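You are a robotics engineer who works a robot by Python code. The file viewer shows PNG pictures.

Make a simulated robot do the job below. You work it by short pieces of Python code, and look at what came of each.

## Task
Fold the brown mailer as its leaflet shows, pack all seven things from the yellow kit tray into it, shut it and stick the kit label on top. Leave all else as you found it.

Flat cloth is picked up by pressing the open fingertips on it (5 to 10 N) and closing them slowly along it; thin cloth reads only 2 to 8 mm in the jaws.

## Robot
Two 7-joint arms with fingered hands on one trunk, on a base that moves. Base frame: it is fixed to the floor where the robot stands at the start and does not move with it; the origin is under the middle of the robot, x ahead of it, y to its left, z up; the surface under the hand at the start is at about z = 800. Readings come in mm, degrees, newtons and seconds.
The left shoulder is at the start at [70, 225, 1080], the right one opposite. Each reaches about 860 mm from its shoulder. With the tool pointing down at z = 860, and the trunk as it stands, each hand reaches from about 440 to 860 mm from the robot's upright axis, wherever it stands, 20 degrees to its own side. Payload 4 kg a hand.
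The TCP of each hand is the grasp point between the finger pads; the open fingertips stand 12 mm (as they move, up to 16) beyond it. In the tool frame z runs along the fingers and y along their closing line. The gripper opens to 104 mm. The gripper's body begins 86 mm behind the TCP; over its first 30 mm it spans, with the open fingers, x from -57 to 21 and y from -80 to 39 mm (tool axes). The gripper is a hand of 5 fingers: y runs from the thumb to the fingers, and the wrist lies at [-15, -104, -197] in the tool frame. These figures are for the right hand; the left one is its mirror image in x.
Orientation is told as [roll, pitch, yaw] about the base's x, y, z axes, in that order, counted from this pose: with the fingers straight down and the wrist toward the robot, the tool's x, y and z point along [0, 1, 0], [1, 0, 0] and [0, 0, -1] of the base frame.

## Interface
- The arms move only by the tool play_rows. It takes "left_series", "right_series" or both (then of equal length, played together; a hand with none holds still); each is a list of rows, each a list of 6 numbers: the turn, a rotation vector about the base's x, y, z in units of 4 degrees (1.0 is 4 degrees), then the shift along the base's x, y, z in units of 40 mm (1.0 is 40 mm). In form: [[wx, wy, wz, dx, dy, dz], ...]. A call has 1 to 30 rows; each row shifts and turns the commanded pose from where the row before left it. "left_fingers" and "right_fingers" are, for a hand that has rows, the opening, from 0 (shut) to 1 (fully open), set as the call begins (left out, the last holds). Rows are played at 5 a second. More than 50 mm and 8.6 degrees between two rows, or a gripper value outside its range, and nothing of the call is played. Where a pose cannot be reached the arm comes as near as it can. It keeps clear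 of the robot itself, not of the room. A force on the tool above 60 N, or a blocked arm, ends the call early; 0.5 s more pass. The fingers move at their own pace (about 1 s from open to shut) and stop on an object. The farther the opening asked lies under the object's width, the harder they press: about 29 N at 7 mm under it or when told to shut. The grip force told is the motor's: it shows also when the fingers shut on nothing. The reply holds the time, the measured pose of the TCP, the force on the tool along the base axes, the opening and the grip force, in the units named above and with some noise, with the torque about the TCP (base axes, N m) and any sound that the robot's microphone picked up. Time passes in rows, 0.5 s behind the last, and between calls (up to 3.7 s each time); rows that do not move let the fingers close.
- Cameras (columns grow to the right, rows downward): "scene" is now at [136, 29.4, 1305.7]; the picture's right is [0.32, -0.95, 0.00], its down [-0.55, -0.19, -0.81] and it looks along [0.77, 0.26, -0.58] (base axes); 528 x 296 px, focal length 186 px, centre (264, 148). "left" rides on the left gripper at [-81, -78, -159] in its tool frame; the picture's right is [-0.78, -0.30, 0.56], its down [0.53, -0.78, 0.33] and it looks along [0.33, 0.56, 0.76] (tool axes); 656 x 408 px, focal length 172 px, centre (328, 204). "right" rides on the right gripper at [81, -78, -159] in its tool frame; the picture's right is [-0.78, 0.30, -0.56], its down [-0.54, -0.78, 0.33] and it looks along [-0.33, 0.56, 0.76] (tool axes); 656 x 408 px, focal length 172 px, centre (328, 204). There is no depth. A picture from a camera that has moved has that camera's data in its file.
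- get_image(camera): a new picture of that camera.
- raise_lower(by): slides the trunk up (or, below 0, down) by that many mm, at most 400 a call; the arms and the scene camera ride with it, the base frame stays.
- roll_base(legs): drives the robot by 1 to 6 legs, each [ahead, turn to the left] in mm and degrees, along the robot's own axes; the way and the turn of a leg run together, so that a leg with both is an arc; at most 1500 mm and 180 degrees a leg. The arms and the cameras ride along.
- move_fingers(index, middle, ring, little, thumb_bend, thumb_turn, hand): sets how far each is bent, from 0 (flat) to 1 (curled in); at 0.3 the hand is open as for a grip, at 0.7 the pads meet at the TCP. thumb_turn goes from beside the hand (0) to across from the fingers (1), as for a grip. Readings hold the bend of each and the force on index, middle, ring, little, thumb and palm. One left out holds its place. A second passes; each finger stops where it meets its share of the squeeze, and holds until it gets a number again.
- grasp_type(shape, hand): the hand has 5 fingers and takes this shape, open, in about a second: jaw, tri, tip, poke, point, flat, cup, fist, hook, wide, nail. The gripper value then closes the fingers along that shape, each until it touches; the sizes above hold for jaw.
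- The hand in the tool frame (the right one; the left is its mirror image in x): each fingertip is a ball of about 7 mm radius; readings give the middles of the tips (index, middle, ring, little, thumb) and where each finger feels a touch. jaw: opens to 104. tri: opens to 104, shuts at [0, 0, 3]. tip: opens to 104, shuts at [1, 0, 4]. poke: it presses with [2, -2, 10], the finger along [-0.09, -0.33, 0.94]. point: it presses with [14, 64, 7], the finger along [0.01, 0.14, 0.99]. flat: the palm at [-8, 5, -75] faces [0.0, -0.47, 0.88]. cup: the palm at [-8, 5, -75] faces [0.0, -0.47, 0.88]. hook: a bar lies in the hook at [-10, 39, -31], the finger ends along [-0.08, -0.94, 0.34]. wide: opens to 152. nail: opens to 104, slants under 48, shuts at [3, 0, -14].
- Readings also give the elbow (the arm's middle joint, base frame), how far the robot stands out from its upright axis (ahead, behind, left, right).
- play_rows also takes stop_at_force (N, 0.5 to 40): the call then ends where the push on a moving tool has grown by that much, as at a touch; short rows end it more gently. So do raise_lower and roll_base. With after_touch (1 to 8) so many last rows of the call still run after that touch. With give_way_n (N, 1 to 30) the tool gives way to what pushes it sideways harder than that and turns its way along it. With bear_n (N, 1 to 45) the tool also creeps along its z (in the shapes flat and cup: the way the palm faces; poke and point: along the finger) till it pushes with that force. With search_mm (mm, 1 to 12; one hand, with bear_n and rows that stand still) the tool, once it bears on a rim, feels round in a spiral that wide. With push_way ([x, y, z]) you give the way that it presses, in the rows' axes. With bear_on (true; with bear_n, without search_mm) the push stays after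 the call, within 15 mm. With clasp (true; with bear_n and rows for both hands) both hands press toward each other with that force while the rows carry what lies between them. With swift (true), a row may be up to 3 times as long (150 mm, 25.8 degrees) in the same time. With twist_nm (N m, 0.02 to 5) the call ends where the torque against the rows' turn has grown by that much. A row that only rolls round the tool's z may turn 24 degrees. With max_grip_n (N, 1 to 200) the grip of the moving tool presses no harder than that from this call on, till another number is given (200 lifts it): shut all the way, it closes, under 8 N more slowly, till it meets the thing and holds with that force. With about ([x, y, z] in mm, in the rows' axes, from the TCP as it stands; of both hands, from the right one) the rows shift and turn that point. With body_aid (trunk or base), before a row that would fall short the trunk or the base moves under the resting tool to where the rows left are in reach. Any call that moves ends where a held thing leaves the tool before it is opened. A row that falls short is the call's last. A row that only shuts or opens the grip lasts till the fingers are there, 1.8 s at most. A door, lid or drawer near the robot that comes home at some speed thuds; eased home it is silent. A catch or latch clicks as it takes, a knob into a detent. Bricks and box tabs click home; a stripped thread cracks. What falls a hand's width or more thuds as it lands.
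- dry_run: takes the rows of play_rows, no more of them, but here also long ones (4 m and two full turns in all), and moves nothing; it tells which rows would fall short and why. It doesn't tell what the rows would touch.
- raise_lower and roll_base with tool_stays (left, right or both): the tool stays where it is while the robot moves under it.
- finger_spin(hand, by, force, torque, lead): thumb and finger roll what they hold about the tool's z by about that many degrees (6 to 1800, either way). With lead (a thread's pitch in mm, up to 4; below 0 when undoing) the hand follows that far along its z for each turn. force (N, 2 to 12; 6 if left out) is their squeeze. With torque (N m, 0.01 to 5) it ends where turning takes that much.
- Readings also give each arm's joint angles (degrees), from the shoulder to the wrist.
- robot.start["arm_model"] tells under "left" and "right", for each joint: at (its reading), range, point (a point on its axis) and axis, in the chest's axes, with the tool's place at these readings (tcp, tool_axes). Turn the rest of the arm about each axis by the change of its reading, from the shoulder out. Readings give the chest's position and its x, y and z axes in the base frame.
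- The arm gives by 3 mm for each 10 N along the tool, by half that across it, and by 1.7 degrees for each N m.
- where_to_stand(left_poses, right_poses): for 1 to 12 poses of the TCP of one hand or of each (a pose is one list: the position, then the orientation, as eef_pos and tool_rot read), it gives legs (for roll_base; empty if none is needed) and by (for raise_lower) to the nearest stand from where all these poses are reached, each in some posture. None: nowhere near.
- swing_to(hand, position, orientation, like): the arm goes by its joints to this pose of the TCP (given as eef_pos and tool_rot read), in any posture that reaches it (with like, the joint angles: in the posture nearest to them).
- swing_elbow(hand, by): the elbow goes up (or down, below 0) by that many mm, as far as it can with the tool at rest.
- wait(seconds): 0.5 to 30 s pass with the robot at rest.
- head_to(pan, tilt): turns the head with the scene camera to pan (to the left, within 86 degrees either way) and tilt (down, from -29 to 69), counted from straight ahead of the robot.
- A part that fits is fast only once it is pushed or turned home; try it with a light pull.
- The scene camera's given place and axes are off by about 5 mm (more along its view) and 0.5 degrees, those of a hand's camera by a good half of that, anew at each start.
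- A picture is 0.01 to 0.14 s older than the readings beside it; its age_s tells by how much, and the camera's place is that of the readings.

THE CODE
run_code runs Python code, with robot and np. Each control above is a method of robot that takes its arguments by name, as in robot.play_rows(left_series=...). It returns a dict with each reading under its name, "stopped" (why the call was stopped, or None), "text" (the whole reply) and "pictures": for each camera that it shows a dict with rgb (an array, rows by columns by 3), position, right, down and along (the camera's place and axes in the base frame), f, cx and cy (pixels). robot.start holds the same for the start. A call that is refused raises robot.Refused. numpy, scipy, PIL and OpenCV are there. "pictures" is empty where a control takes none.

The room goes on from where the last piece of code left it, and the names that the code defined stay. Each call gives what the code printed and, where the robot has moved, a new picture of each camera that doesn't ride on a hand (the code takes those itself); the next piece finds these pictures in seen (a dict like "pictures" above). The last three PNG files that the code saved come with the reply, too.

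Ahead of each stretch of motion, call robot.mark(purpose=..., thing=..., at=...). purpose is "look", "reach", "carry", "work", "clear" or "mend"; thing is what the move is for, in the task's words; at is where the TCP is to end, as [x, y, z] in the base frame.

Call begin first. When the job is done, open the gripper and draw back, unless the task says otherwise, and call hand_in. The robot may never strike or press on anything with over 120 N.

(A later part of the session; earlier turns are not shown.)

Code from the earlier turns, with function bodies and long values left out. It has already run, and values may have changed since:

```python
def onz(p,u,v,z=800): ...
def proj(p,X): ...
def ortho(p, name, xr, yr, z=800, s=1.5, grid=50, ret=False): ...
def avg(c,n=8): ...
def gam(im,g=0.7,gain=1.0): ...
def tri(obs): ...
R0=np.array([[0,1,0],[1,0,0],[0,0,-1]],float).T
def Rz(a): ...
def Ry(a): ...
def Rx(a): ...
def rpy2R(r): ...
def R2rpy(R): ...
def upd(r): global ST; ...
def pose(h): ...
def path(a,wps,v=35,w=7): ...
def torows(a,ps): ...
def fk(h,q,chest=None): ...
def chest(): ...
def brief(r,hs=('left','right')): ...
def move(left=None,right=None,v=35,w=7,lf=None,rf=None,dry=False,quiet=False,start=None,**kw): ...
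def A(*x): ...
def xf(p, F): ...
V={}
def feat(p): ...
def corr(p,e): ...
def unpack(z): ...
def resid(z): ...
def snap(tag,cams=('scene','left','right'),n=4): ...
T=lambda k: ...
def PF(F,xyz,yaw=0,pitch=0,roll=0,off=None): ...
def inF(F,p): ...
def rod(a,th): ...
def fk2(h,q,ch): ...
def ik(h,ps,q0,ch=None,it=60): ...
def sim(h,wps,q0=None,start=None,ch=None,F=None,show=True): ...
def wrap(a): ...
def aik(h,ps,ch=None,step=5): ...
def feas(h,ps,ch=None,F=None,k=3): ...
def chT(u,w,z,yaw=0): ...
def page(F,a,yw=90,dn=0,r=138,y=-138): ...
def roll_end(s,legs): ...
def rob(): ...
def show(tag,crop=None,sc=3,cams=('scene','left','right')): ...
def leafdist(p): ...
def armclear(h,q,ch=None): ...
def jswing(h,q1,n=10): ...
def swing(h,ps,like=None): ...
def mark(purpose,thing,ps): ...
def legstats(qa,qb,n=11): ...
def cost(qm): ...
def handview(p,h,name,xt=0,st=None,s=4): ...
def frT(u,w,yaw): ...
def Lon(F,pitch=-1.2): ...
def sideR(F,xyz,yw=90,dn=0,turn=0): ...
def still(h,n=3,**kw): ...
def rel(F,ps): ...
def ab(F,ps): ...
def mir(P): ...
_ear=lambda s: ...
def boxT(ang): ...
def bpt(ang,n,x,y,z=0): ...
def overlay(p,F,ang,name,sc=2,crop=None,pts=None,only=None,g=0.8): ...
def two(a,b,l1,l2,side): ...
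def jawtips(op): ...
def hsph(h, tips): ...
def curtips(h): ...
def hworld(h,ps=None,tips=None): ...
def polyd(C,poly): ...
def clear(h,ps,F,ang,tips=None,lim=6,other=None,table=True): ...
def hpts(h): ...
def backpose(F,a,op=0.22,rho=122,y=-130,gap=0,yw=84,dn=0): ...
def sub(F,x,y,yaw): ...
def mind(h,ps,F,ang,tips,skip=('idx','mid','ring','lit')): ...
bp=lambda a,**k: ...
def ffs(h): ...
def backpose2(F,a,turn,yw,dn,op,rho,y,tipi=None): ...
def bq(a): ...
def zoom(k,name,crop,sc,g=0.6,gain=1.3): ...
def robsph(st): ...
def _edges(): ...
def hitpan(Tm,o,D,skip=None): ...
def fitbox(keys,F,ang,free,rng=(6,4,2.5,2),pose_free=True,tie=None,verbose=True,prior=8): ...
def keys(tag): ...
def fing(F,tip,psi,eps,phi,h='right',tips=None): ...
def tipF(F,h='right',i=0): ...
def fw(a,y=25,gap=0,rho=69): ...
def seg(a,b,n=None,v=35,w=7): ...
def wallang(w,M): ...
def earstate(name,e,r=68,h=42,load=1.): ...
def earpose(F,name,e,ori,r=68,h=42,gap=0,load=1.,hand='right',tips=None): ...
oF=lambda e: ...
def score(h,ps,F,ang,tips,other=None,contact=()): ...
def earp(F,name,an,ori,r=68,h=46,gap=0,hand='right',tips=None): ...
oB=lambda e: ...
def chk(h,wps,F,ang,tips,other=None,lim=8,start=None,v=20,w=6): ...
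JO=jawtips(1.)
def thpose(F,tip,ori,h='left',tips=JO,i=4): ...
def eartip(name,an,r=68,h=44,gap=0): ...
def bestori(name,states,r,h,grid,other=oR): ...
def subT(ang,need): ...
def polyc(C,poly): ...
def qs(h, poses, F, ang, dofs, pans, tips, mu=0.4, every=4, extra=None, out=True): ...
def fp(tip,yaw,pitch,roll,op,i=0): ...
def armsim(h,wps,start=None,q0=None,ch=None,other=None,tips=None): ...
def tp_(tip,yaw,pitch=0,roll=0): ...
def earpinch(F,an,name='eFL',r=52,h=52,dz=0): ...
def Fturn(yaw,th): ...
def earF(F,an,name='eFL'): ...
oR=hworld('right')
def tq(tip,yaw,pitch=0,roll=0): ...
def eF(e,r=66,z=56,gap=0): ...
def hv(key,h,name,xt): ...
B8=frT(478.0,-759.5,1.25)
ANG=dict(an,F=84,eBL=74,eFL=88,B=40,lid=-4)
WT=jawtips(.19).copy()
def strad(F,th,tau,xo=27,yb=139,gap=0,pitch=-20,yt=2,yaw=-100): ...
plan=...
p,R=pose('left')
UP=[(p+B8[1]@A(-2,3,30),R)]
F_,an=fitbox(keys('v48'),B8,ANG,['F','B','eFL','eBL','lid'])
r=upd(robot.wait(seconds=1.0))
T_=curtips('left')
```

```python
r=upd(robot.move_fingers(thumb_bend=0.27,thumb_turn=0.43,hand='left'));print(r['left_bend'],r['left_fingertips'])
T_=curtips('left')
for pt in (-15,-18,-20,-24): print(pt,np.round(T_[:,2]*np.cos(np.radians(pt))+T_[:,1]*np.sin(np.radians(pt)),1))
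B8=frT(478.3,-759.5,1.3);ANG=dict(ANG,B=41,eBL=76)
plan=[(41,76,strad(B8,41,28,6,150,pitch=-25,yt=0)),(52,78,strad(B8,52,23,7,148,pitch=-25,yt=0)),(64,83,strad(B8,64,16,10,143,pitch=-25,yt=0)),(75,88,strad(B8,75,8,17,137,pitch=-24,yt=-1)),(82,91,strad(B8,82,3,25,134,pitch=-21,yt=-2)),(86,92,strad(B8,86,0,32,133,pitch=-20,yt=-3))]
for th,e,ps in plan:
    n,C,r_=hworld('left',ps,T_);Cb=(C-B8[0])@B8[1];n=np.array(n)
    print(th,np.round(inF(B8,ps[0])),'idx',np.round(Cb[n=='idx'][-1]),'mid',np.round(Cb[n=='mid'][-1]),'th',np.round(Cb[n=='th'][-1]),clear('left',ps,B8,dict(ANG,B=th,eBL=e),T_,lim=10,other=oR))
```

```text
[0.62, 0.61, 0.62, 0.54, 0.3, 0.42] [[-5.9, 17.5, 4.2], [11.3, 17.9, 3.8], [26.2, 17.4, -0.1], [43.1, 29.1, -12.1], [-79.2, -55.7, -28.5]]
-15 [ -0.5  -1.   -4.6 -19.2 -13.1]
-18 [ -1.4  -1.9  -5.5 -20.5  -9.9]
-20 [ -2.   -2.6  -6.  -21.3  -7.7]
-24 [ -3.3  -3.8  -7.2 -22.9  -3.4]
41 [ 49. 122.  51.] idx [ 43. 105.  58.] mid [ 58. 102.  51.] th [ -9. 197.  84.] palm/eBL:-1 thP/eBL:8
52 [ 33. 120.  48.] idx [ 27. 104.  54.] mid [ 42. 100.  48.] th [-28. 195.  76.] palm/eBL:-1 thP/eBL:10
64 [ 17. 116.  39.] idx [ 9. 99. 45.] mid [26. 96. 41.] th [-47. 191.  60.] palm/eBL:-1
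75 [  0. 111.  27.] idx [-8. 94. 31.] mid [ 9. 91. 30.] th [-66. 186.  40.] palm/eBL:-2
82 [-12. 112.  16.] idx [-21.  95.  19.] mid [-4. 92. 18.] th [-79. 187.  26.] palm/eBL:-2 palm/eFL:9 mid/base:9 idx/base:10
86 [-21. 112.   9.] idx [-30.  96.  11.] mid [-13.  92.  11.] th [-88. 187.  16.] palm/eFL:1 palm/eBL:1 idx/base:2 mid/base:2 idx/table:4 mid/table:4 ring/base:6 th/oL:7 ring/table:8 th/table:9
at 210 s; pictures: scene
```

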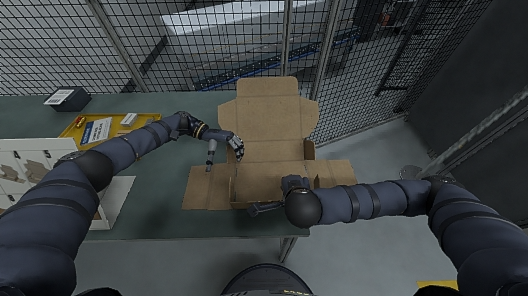

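```python
mark('work','back wall of the mailer',plan[-1][2])
r=move(left=[x[2] for x in plan[:3]],v=10,w=4)
snap('v49');F_,an=fitbox(keys('v49'),B8,dict(ANG,B=58,eBL=82),['F','B','eFL','lid'],rng=(10,6,4,2.5,2))
overlay(V['v49_scene'],F_,an,'s.png',5,crop=(150,50,360,230));overlay(V['v49_left'],F_,an,'l.png',2);overlay(V['v49_right'],F_,an,'r.png',2)
```

```text
t 211.6 stopped: None
left pos [700.7, -405.9, 838.3] rot [-17.4, -26.4, -68.2] F [0.2, 0.6, 1.0] T [0.04, -0.04, -0.04] open 93.6 grip 1.4 ff [0.0, 0.1, 0.1, 0.0, 0.0, 1.5] elb [417.5, -168.5, 1054.6]
  >> right_touch: [[8.7, -9.2, -2.3], [-10.1, -10.0, 0.8], -, -, [0.8, -13.2, 1.5]]
  >> left joints allow a turn about the tool's z of: [110.0, -50.0]
pose [ 479.4 -759.8] yaw 1.6 {'F': (np.float64(82.1), 52), 'B': (np.float64(65.2), 0), 'eFL': (np.float64(88.5), 44), 'lid': (np.float64(-6.4), 0)} n 545 med 0.62
at 212 s; pictures: scene, s.png, l.png, r.png
```

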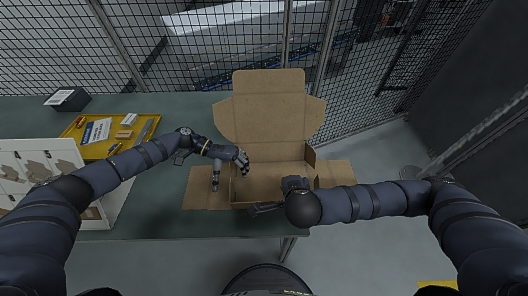

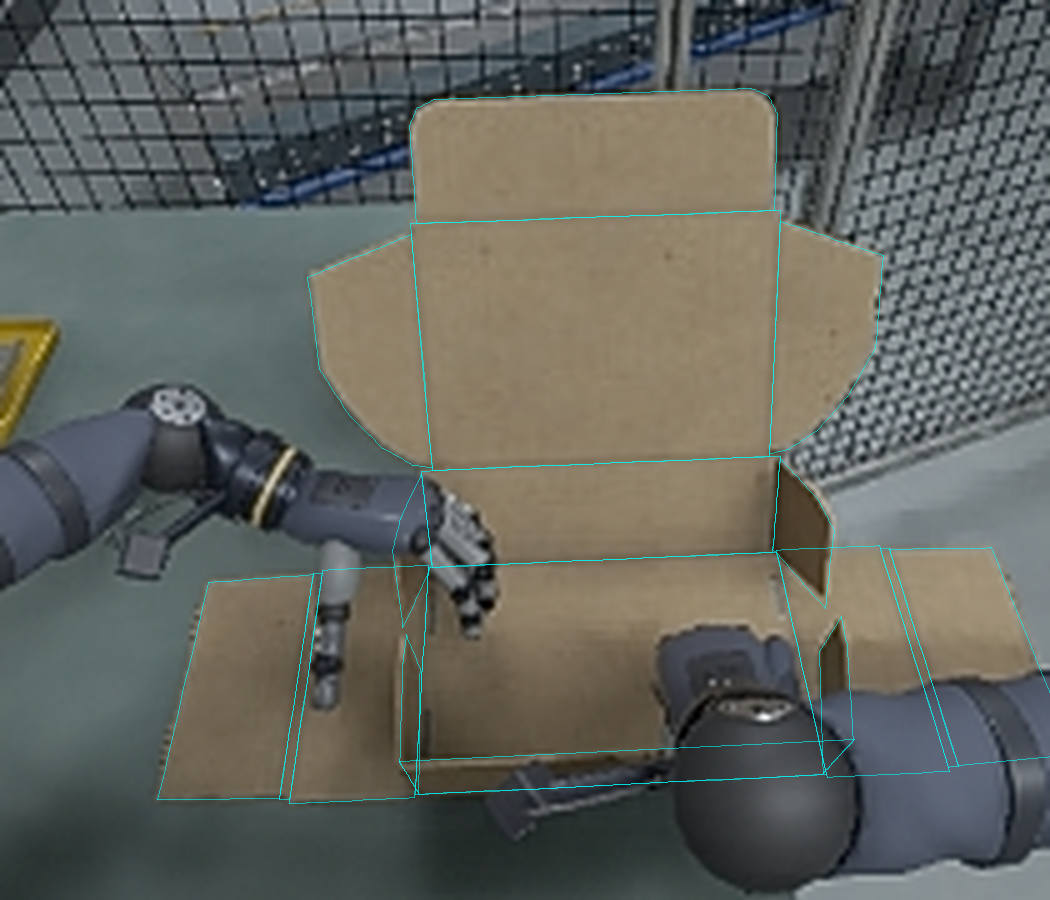

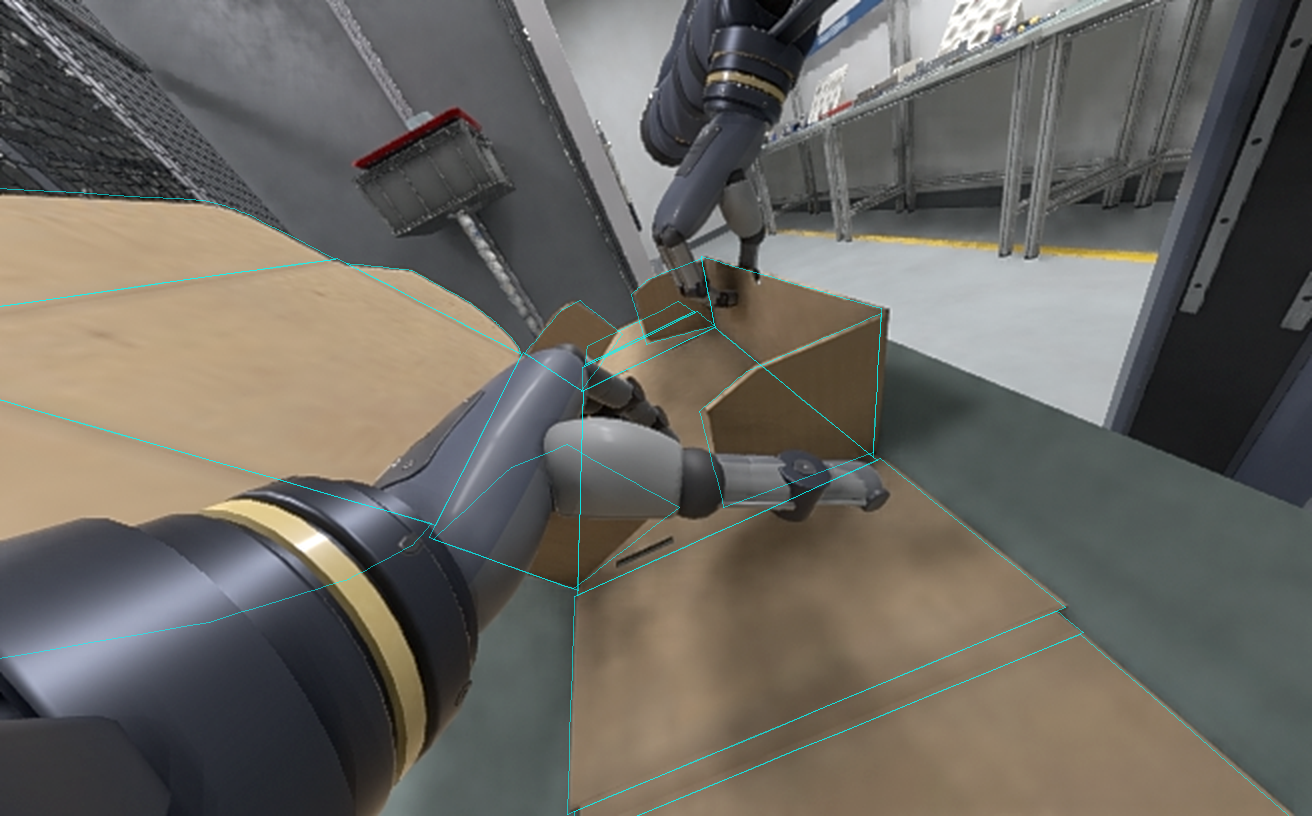

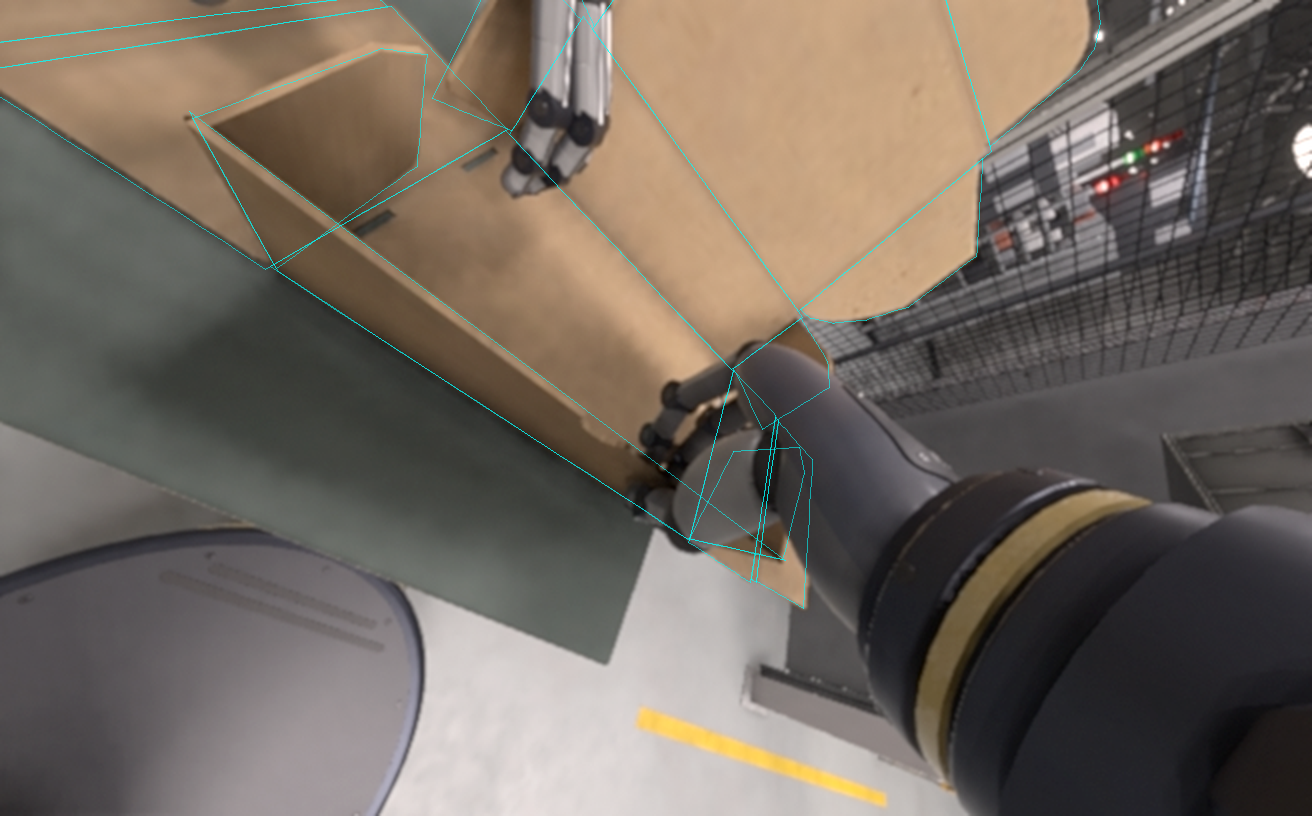

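```python
r=move(left=[x[2] for x in plan[3:5]],v=8,w=4)
snap('v50');F_,an=fitbox(keys('v50'),B8,dict(ANG,B=82,eBL=88,lid=-5),['F','B','eFL','eBL','lid','eBR','eFR'],rng=(8,6,4,2.5,2))
overlay(V['v50_scene'],F_,an,'s.png',5,crop=(150,50,360,230));overlay(V['v50_left'],F_,an,'l.png',2);overlay(V['v50_right'],F_,an,'r.png',2)
print([np.round(tipF(F_,'left',i),1) for i in range(5)])
```

```text
t 213.9 stopped: None
left pos [678.2, -422.3, 815.6] rot [-3.4, -21.6, -75.3] F [0.0, 0.2, 2.2] T [0.09, -0.13, 0.02] open 93.6 grip 1.0 ff [0.1, 0.0, 0.0, 0.0, 0.1, 2.0] elb [384.1, -152.7, 1053.5]
  >> right_touch: [[9.2, -10.4, -1.8], [-10.1, -11.1, 0.8], -, -, [1.1, -12.4, 0.1]]
  >> left joints allow a turn about the tool's z of: [130.0, -40.0]
pose [ 479.5 -759.7] yaw 1.5 {'F': (np.float64(82.2), 45), 'B': (np.float64(81.3), 0), 'eFL': (np.float64(88.1), 37), 'eBL': (np.float64(90.6), 10), 'lid': (np.float64(-5.8), 0), 'eBR': (np.float64(78.9), 44), 'eFR': (np.float64(78.4), 25)} n 485 med 0.54
[array([-20.6,  93.9,  18.5]), array([-3.7, 90.5, 18. ]), array([11.5, 89.6, 20.7]), array([27.7, 80. , 35.2]), array([-77.6, 186. ,  25.9])]
at 214 s; pictures: scene, s.png, l.png, r.png
```

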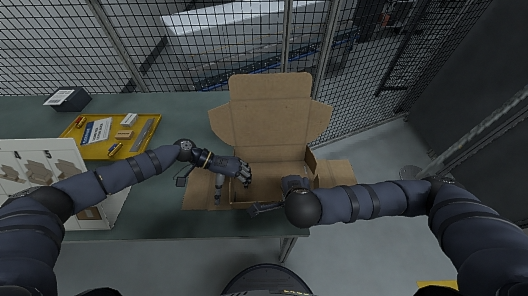

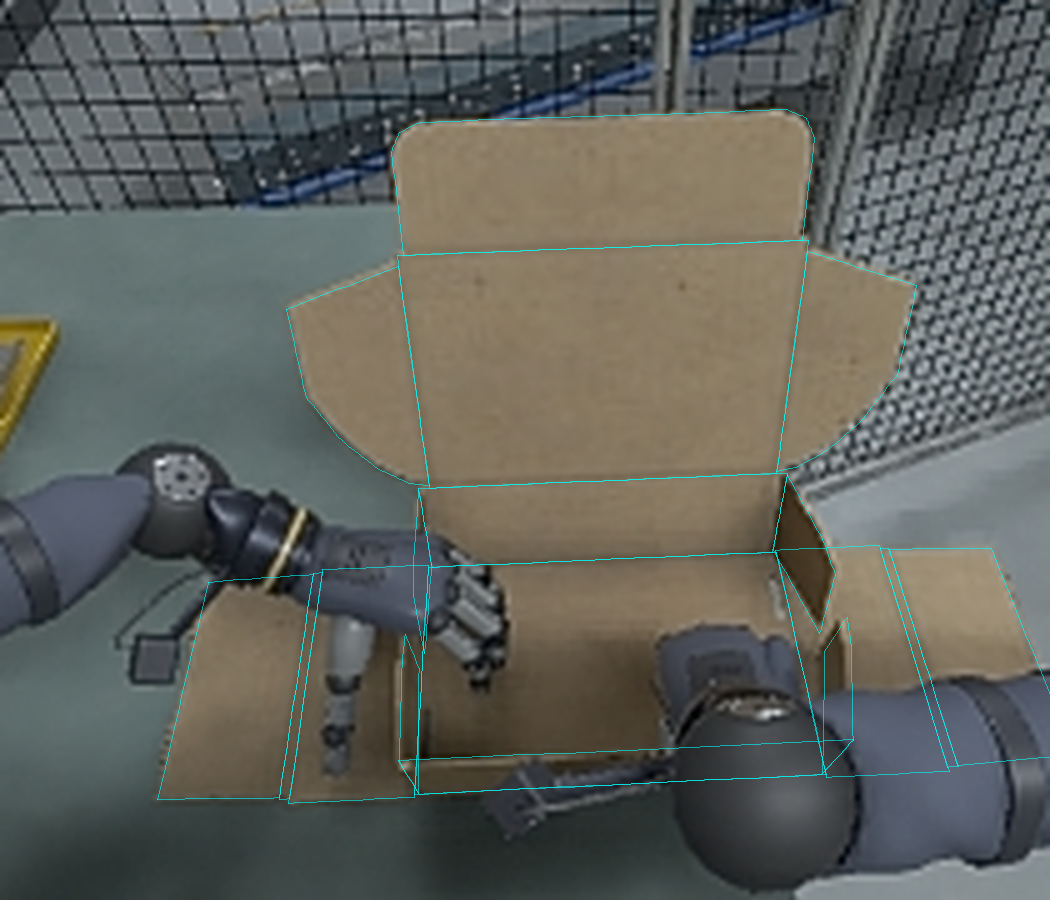

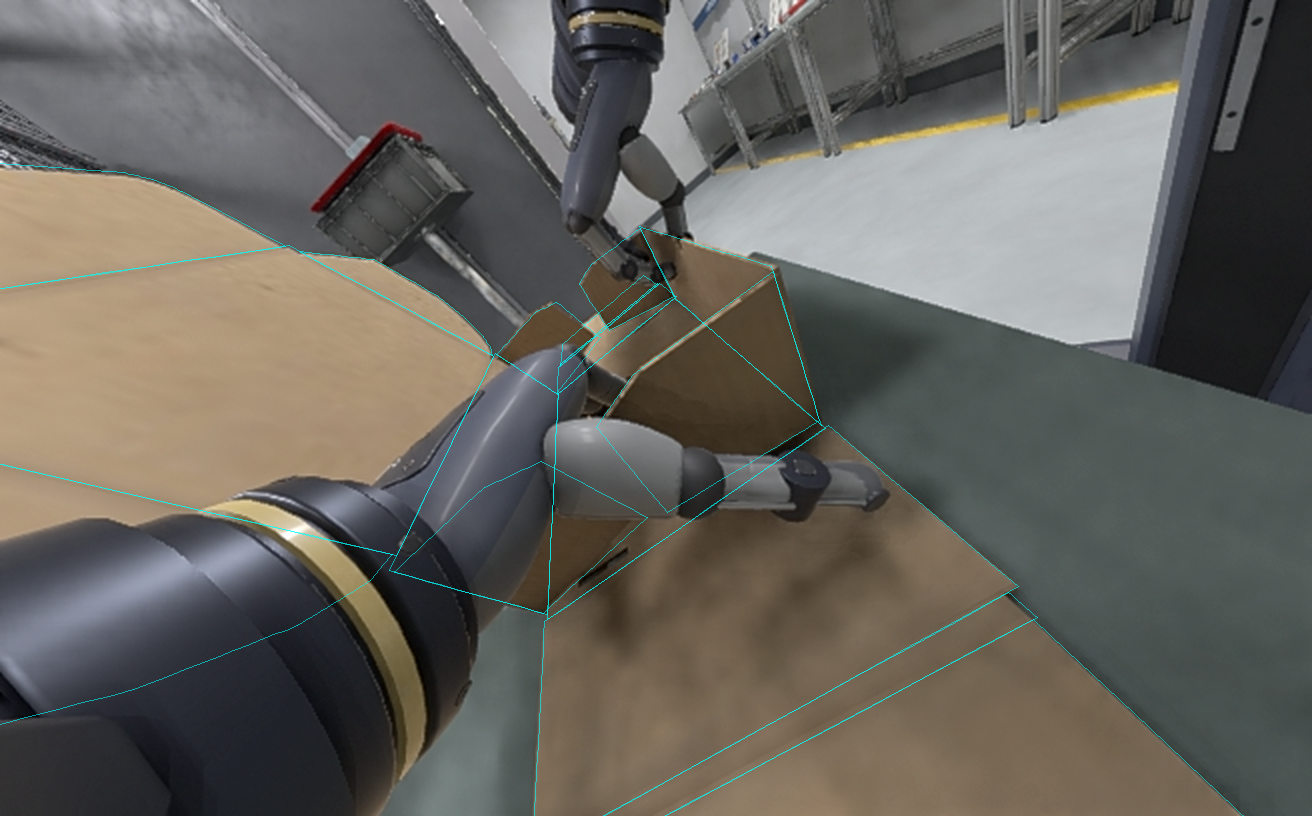

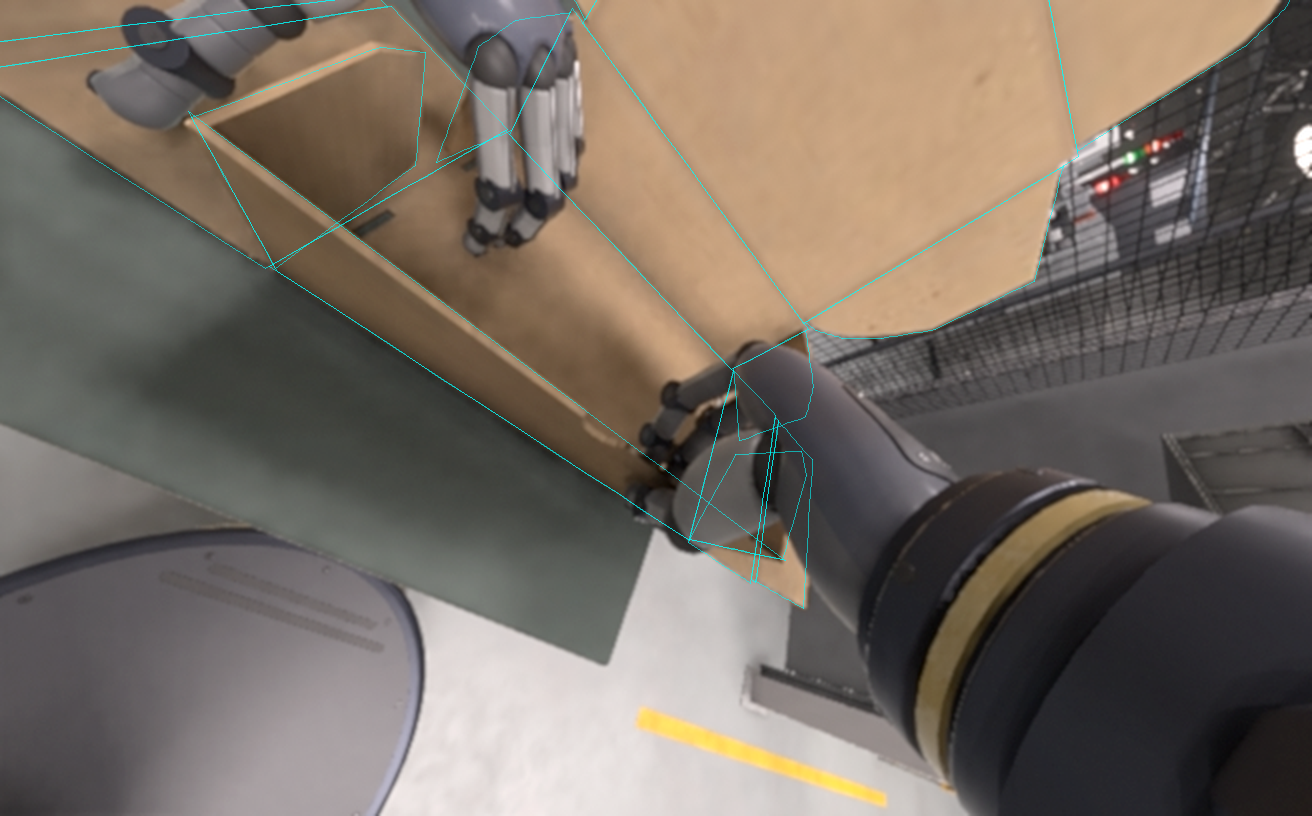

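```python
B8=frT(479.2,-759.7,1.45)
fin=strad(B8,86,0,32,133,pitch=-18,yt=-4,gap=0);print(np.round(inF(B8,fin[0]),1))
r=move(left=[fin+(3,)]);
r=still('left',3,bear_n=16,bear_on=True,push_way=[0,0,-1])
snap('v51');F_,an=fitbox(keys('v51'),B8,dict(ANG,B=86,F=84,eBL=90,lid=-5),['F','B','eFL','eBL','lid','eBR','eFR'],rng=(6,4,2.5,2))
overlay(V['v51_scene'],F_,an,'s.png',5,crop=(150,50,360,230));overlay(V['v51_left'],F_,an,'l.png',2);overlay(V['v51_right'],F_,an,'r.png',2)
print([np.round(tipF(F_,'left',i),1) for i in range(5)],ST['right_contact_force'],ST['right_finger forces'])
```

```text
[-20.7 113.6   7.5]
t 215.0 stopped: None
left pos [669.6, -422.0, 809.0] rot [0.2, -18.2, -76.1] F [-1.1, -0.2, 6.2] T [-0.06, -0.06, 0.01] open 93.6 grip 2.5 ff [0.9, 3.5, 0.0, 0.0, 0.0, 0.6] elb [376.4, -143.2, 1065.2]
  >> left_touch: [[-9.7, 19.6, 11.7], [8.6, 16.5, 12.1], -, -, -]
  >> right_touch: [[9.3, -11.1, -2.5], [-9.9, -11.7, 0.7], -, -, [1.1, -13.6, 1.0]]
  >> left joints allow a turn about the tool's z of: [140.0, -30.0]
t 216.1 stopped: None
left pos [669.2, -423.5, 808.4] rot [0.6, -18.7, -76.3] F [-0.4, -0.3, 14.3] T [-0.2, -0.22, -0.02] open 92.5 grip 7.6 ff [0.0, 14.4, 0.0, 0.0, 0.1, 0.9] elb [374.9, -144.6, 1063.1]
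  >> left_mean force: [0.78, -0.2, 12.96]
  >> left_touch: [-, [8.5, 15.0, 11.4], -, -, -]
  >> right_mean force: [-2.6, -1.26, 12.81]
  >> right_touch: [[8.8, -10.7, -2.2], [-10.9, -11.5, 2.5], -, -, [0.7, -13.2, 0.4]]
  >> left joints allow a turn about the tool's z of: [140.0, -30.0]
pose [ 478.9 -759.7] yaw 1.6 {'F': (np.float64(80.5), 43), 'B': (np.float64(80.3), 0), 'eFL': (np.float64(88.3), 33), 'eBL': (np.float64(87.2), 11), 'lid': (np.float64(-5.2), 0), 'eBR': (np.float64(79.2), 45), 'eFR': (np.float64(78.8), 23)} n 469 med 0.55
[array([-28.7,  97.8,  11. ]), array([-11.9,  94.3,  10.1]), array([ 3.3, 92.1, 14.3]), array([18.5, 82. , 29.6]), array([-86.6, 187.9,  16.8])] [-3.1, -1.4, 12.7] [4.4, 11.2, 0.0, 0.1, 16.5, 0.0]
at 216 s; pictures: scene, s.png, l.png, r.png
```

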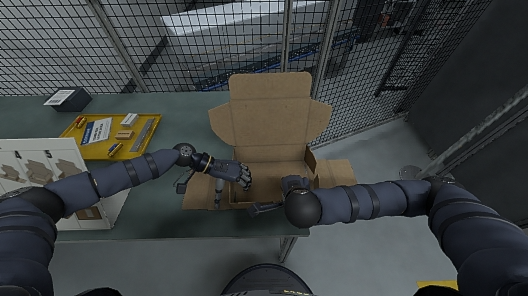

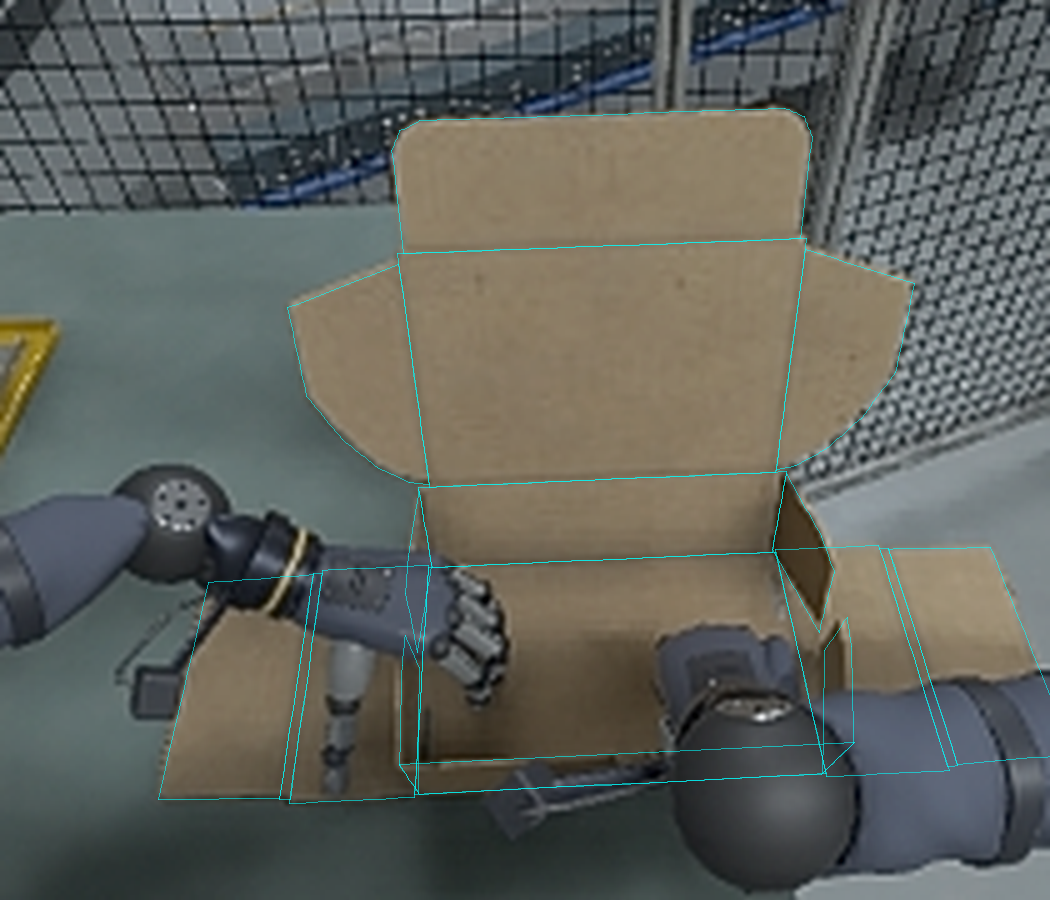

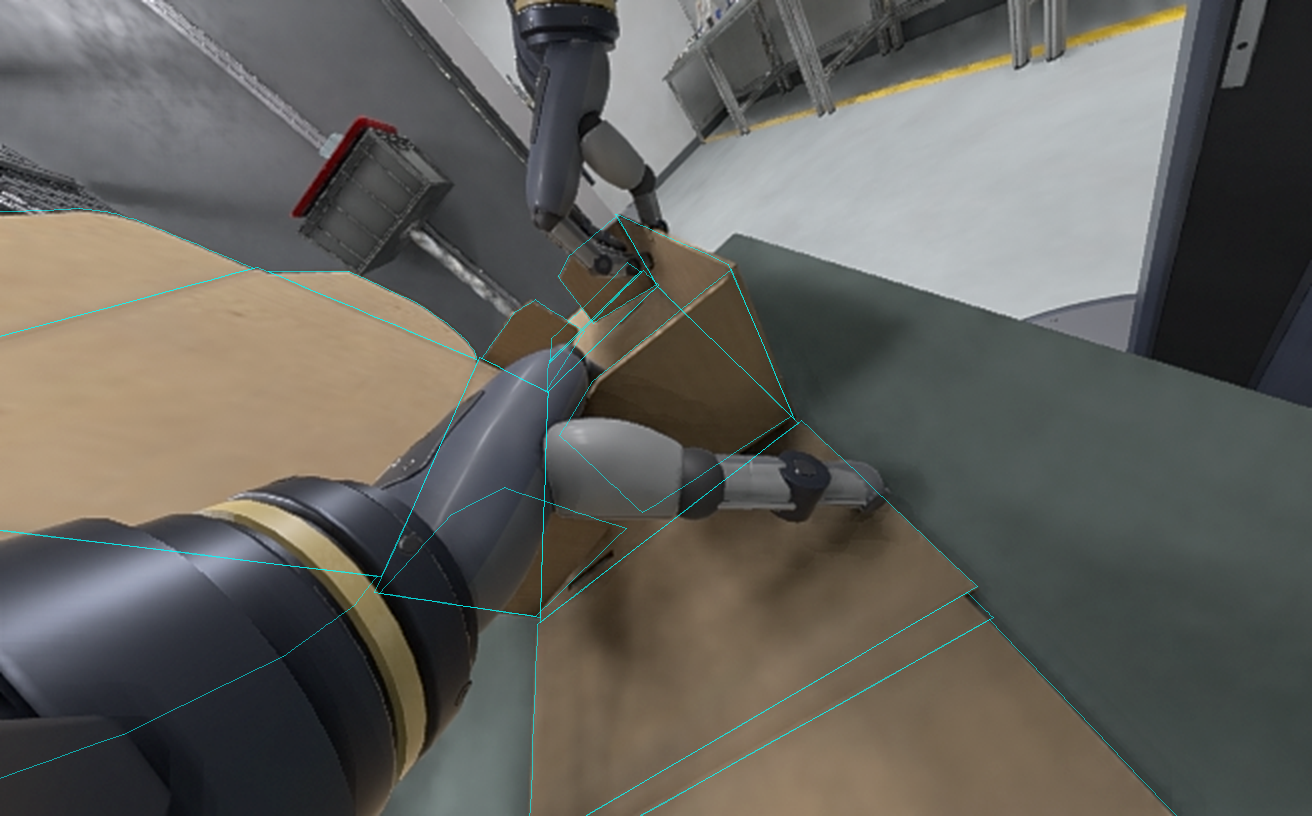

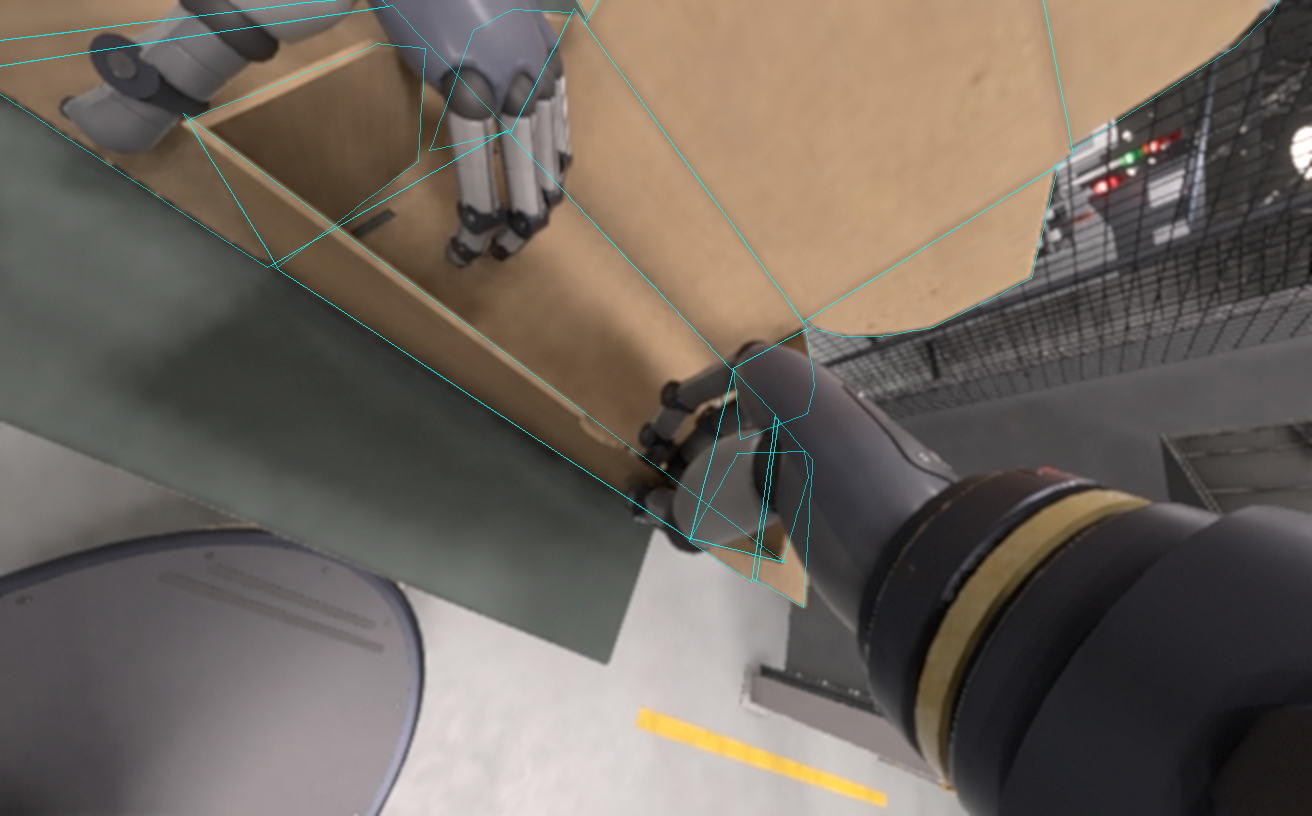

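```python
def earedge(tag,F,an,name):
    st=V[tag+'_left']['st'];p=np.array(st['left_eef_pos']);R=rpy2R(st['left_tool_rot']);sx=-1 if name[1]=='F' else 1
    out=[]
    for h_,r_ in ((79,40),(78,50),(77,63),(71.5,75),(66,87)):
        t=R.T@(F[0]+F[1]@bpt(an,name,sx*(91+h_),135+r_)-p);out.append('(x%.0f y%.0f up%.1f)'%(t[0]-18,t[1],(-75+.534*(t[1]-5)-t[2])*.88))
    print(tag,name,' '.join(out))
earedge('v49',B8,dict(ANG,B=65.2,eBL=82),'eBL')
earedge('v50',B8,dict(ANG,B=81.3,eBL=89),'eBL')
earedge('v51',B8,dict(ANG,B=80.3,eBL=88),'eBL')
earedge('v51',B8,dict(ANG,F=81.5,eFL=88),'eFL')
zoom('v51_right','a.png',(150,0,310,110),8,0.7,1.2)
zoom('v51_left','b.png',(230,150,380,280),8,0.6,1.3)
```

```text
v49 eBL (x33 y-2 up-1.8) (x23 y-1 up-1.2) (x10 y-0 up-0.2) (x-3 y-1 up-3.7) (x-16 y-2 up-7.2)
v50 eBL (x47 y-9 up-0.1) (x37 y-7 up0.1) (x24 y-5 up0.6) (x12 y-5 up-3.4) (x-0 y-4 up-7.5)
v51 eBL (x62 y-11 up0.7) (x52 y-10 up1.7) (x40 y-8 up3.3) (x27 y-7 up0.4) (x14 y-6 up-2.6)
v51 eFL (x-64 y10 up5.0) (x-54 y8 up5.0) (x-41 y6 up5.4) (x-29 y2 up1.2) (x-16 y-2 up-2.9)
at 216 s; pictures: a.png, b.png
```

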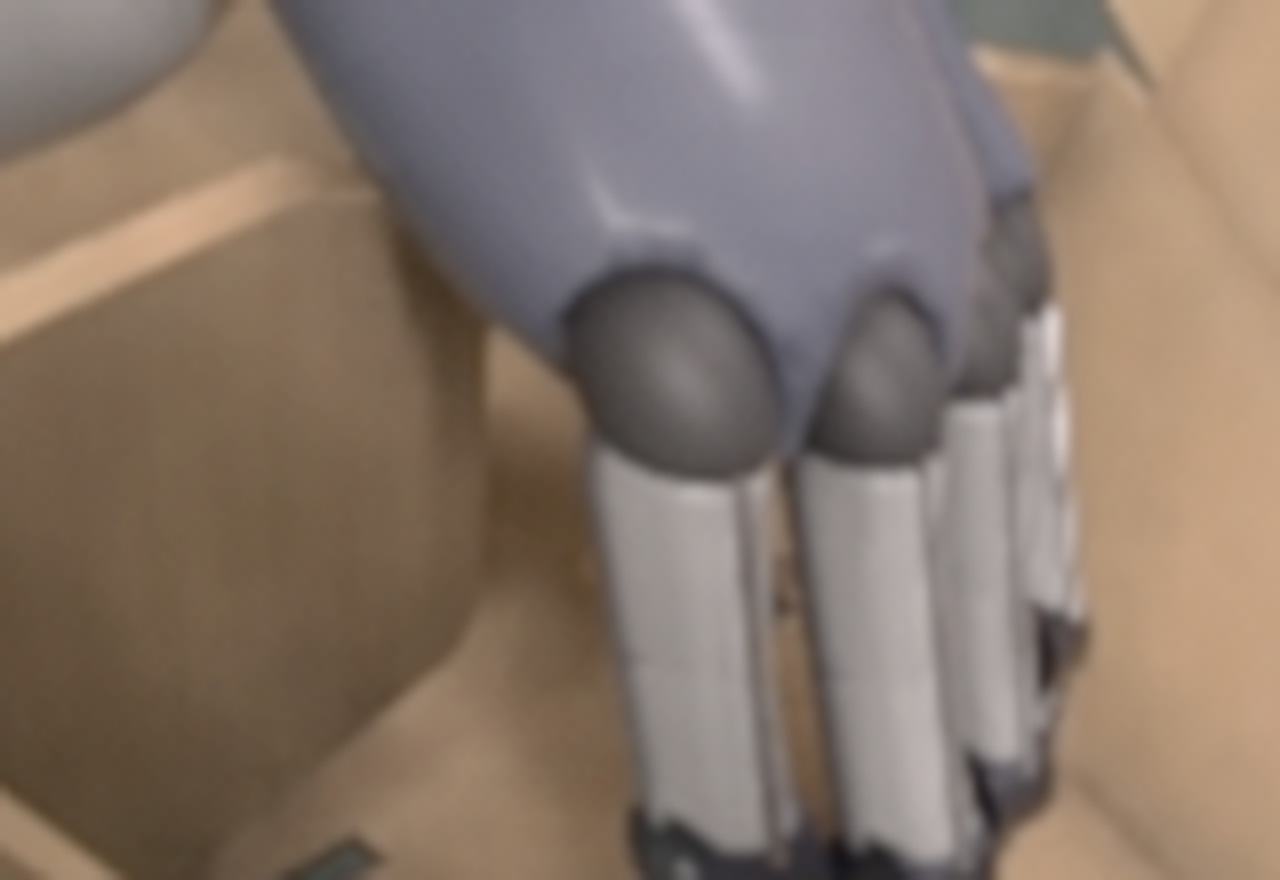

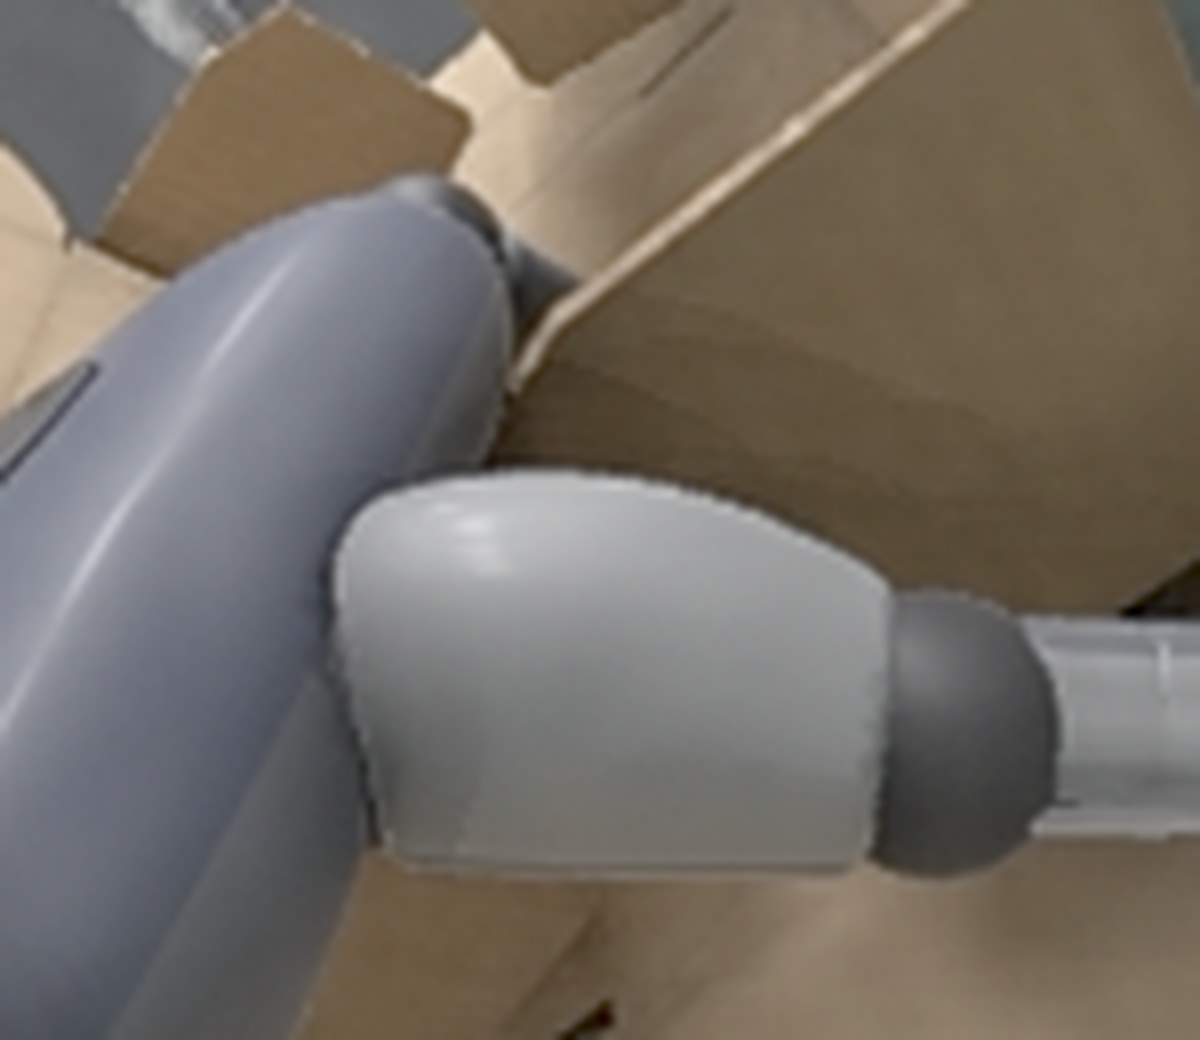

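```python
ANG=dict(ANG,F=86,B=86,eFL=88,eBL=89,eFR=80,eBR=79.5,lid=-5)
oL=hworld('left')
def sidean(phi,beta,side='R',base=None):
    s=beta*.62 if beta<=120 else 74.4+(beta-120)*.26
    return dict(base or ANG,**{'o'+side:phi,'s'+side:s,'i'+side:beta-s})
FING=('idx','mid','ring','lit','idxP','midP','ringP','litP')
def onpanel(F,an,pan,x,d,ori,tips,h='right',gap=0,parts=FING,ref=None):
    # puts the hand so that its fingers just touch the underside of the panel, the nearest point lying at flat |y|=d
    Rp,tp=boxT(an)[pan];sy=-1 if pan[1]=='R' else 1
    R=F[1]@Rz(ori[0])@Ry(ori[1])@Rx(ori[2])@R0
    n,C,r=hworld(h,(F[0],R),tips);m=np.array([a in parts for a in n]);L=((C-F[0])@F[1])@Rp
    if ref is None:
        wt=np.exp((L[m,2]+r[m]-(L[m,2]+r[m]).max())/1.5);c=(L[m]*wt[:,None]).sum(0)/wt.sum()
    else: c=L[np.array(n)==ref][-1]
    top=(L[m,2]+r[m]).max();xm=L[np.array(n)=='mid'][-1][0]
    off=A(x-xm,sy*d-c[1],-1.3-gap-top)
    return (F[0]+F[1]@(Rp@off+tp),R)
RA=[(0,0,(60,-50,0),-35,290),(15,0,(62,-50,0),-33,290),(35,0,(68,-48,0),-28,290),(55,0,(76,-46,0),-20,290),(75,0,(84,-44,0),-12,290),(90,8,(88,-42,0),-6,290),(91,35,(90,-38,0),-5,290),(91,65,(90,-32,0),-5,290),(91,95,(90,-25,0),-5,288)]
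WR=[]
for phi,beta,ori,x,d in RA:
    an=sidean(phi,beta);ps=onpanel(B8,an,'iR',x,d,ori,JO);WR.append(ps)
    print(phi,beta,np.round(inF(B8,ps[0])),clear('right',ps,B8,an,JO,lim=6,other=oL))
pre=(WR[0][0]+B8[1]@A(-18,-34,-6),WR[0][1])
OUT=[PF(B8,(-100,-62,112),8,3,-10),PF(B8,(-95,-190,135),35,-15,0),PF(B8,(-100,-345,45),55,-42,0),pre]
chk('right',OUT+WR[:1],B8,ANG,jawtips(.7),oL,lim=8)
armsim('right',OUT+WR)
dS={'oR':(.3,-470,20,None),'sR':(.3,-470,20,None),'iR':(.3,-470,20,None)}
def exS(an,Tm,side='R'): return sum(.5*min(an[k+side],0)**2 for k in 'osi')+.5*max(an['o'+side]-91,0)**2
lg=qs('right',path(pre,WR,v=3,w=1.5),B8,sidean(0,0),dS,['oR','sR','iR'],JO,every=8,extra=exS,mu=.3)
```

```text
0 0 [ -65. -259.  -83.] palm/iR:-1 litP/iR:0 lit/iR:1 midP/iR:1 ringP/iR:4 idxP/iR:5
15 0 [ -62. -269.  -42.] litP/iR:0 lit/iR:1 ringP/iR:4 ring/iR:4 idxP/iR:4 idx/iR:5 midP/iR:5 palm/iR:6
35 0 [ -54. -290.   25.] idxP/iR:0 idx/iR:1 ringP/iR:4 ring/iR:5 mid/iR:5
55 0 [ -41. -274.   79.] idx/iR:0 mid/iR:3
75 0 [ -28. -230.  106.] idx/iR:0 mid/iR:2 ring/iR:4
90 8 [ -19. -183.  116.] mid/iR:0 idx/iR:0 ring/iR:3
91 35 [ -16. -153.  112.] mid/iR:0 idx/iR:1 ring/iR:4
91 65 [ -16. -131.   94.] mid/iR:0 idx/iR:1 ring/iR:4
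91 95 [ -16. -125.   68.] mid/iR:0 idx/iR:1 ring/iR:4
   seg 3 [ -92. -319.  -22.] mid/iR:-2 idx/iR:-2 ring/iR:1
   seg 3 [ -89. -312.  -39.] mid/iR:-9 idx/iR:-8 ring/iR:-7 lit/iR:2 midP/iR:6
   seg 3 [ -87. -306.  -55.] midP/iR:-9 mid/iR:-9 ring/iR:-9 idxP/iR:-8 idx/iR:-8 ringP/iR:-3 lit/iR:1
   seg 3 [ -85. -299.  -72.] ringP/iR:-1 ring/iR:1 midP/iR:1 litP/iR:4 idxP/iR:4 lit/iR:4 idx/iR:6 mid/iR:8
   seg 4 [ -74. -276.  -86.] midP/iR:5
   seg 4 [ -65. -259.  -83.] palm/iR:-1 midP/iR:1 ringP/iR:4 litP/iR:5 idxP/iR:5 lit/iR:7
right err 0/0 q [  56.   33.  -84.  141.   26. -110.   78.] elb [  332. -1121.   252.] wr [ 285. -820.  314.] leaf 452 oth 999
right err 13/40 q [ 114.   92. -144.  141.   40.  -23.   34.] elb [   95. -1287.   395.] wr [  289. -1067.   293.] leaf 488 oth 999
right err 0/0 q [ 26.  87. -81.  90.  22.  60.  31.] elb [  108. -1285.   377.] wr [  285. -1290.   122.] leaf 670 oth 999
right err 0/0 q [ 23.  57. -83.  56.  20.  76.  26.] elb [  167. -1224.   231.] wr [  312. -1253.   -42.] leaf 758 oth 999
right err 0/0 q [ 24.  57. -83.  62.  20.  69.  26.] elb [  173. -1223.   232.] wr [  330. -1219.   -36.] leaf 727 oth 999
right err 0/0 q [ 27.  63. -83.  69.  18.  68.  29.] elb [  168. -1243.   263.] wr [  340. -1232.     5.] leaf 730 oth 999
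right err 0/0 q [ 36.  71. -84.  77.  10.  68.  40.] elb [  163. -1264.   311.] wr [  370. -1259.    79.] leaf 738 oth 999
right err 0/0 q [ 45.  74. -84.  82.   0.  68.  52.] elb [  170. -1268.   333.] wr [  413. -1247.   140.] leaf 724 oth 999
right err 0/0 q [ 53.  70. -84.  85.  -8.  67.  61.] elb [  194. -1261.   333.] wr [  455. -1203.   176.] leaf 676 oth 999
right err 0/0 q [ 57.  66. -85.  89. -13.  63.  67.] elb [  217. -1252.   329.] wr [  478. -1153.   193.] leaf 627 oth 999
right err 0/0 q [ 60.  63. -87.  92. -19.  58.  72.] elb [  233. -1244.   328.] wr [  487. -1117.   203.] leaf 594 oth 999
right err 0/0 q [ 62.  61. -90.  95. -26.  51.  78.] elb [  246. -1238.   329.] wr [  486. -1084.   206.] leaf 569 oth 999
right err 0/0 q [ 65.  59. -94.  96. -33.  46.  84.] elb [  259. -1231.   331.] wr [  486. -1062.   203.] leaf 562 oth 999
0 [-1. -1. -1.] litP/iR 0.5N (-43,-309) n-0.9
8 [ 0. -1. -1.] midP/iR 0.5N (-80,-308) n-1.0 litP/iR 0.5N (-32,-293) n-1.0
16 [ 5. -1. -1.] litP/iR 1.1N (-26,-284) n-1.0
24 [13. -1. -1.] litP/iR 1.1N (-24,-291) n-1.0
32 [20. -1. -1.] litP/iR 1.0N (-21,-300) n-1.0
40 [27. -1. -1.] idxP/iR 1.2N (-61,-278) n-1.0
48 [34. -1. -1.] idxP/iR 1.1N (-58,-293) n-1.0
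56 [41. -1. -1.] idx/iR 1.0N (-42,-270) n-1.0
64 [49. -1. -1.] idx/iR 1.2N (-39,-278) n-1.0
72 [57. -1. -1.] idx/iR 1.2N (-36,-288) n-1.0
80 [66. -1. -1.] idx/iR 1.2N (-33,-287) n-1.0
88 [75. -1. -1.] idx/iR 1.2N (-29,-289) n-1.0
96 [83. -1. -1.] idx/iR 1.2N (-27,-288) n-1.0
104 [92. -1. -1.] idx/iR 0.9N (-24,-290) n-1.0 mid/iR 0.7N (-7,-289) n-1.0
112 [94. 13.  0.] idx/iR 0.4N (-22,-287) n-1.0 mid/iR 2.2N (-5,-287) n-1.0
120 [94. 36.  0.] mid/iR 2.7N (-5,-286) n-1.0
128 [93. 60.  2.] mid/iR 2.8N (-5,-286) n-1.0
136 [92. 78. 13.] idx/iR 0.0N (-22,-286) n-1.0 mid/iR 2.7N (-5,-286) n-1.0
at 216 s; pictures: none, as the robot has not moved
```

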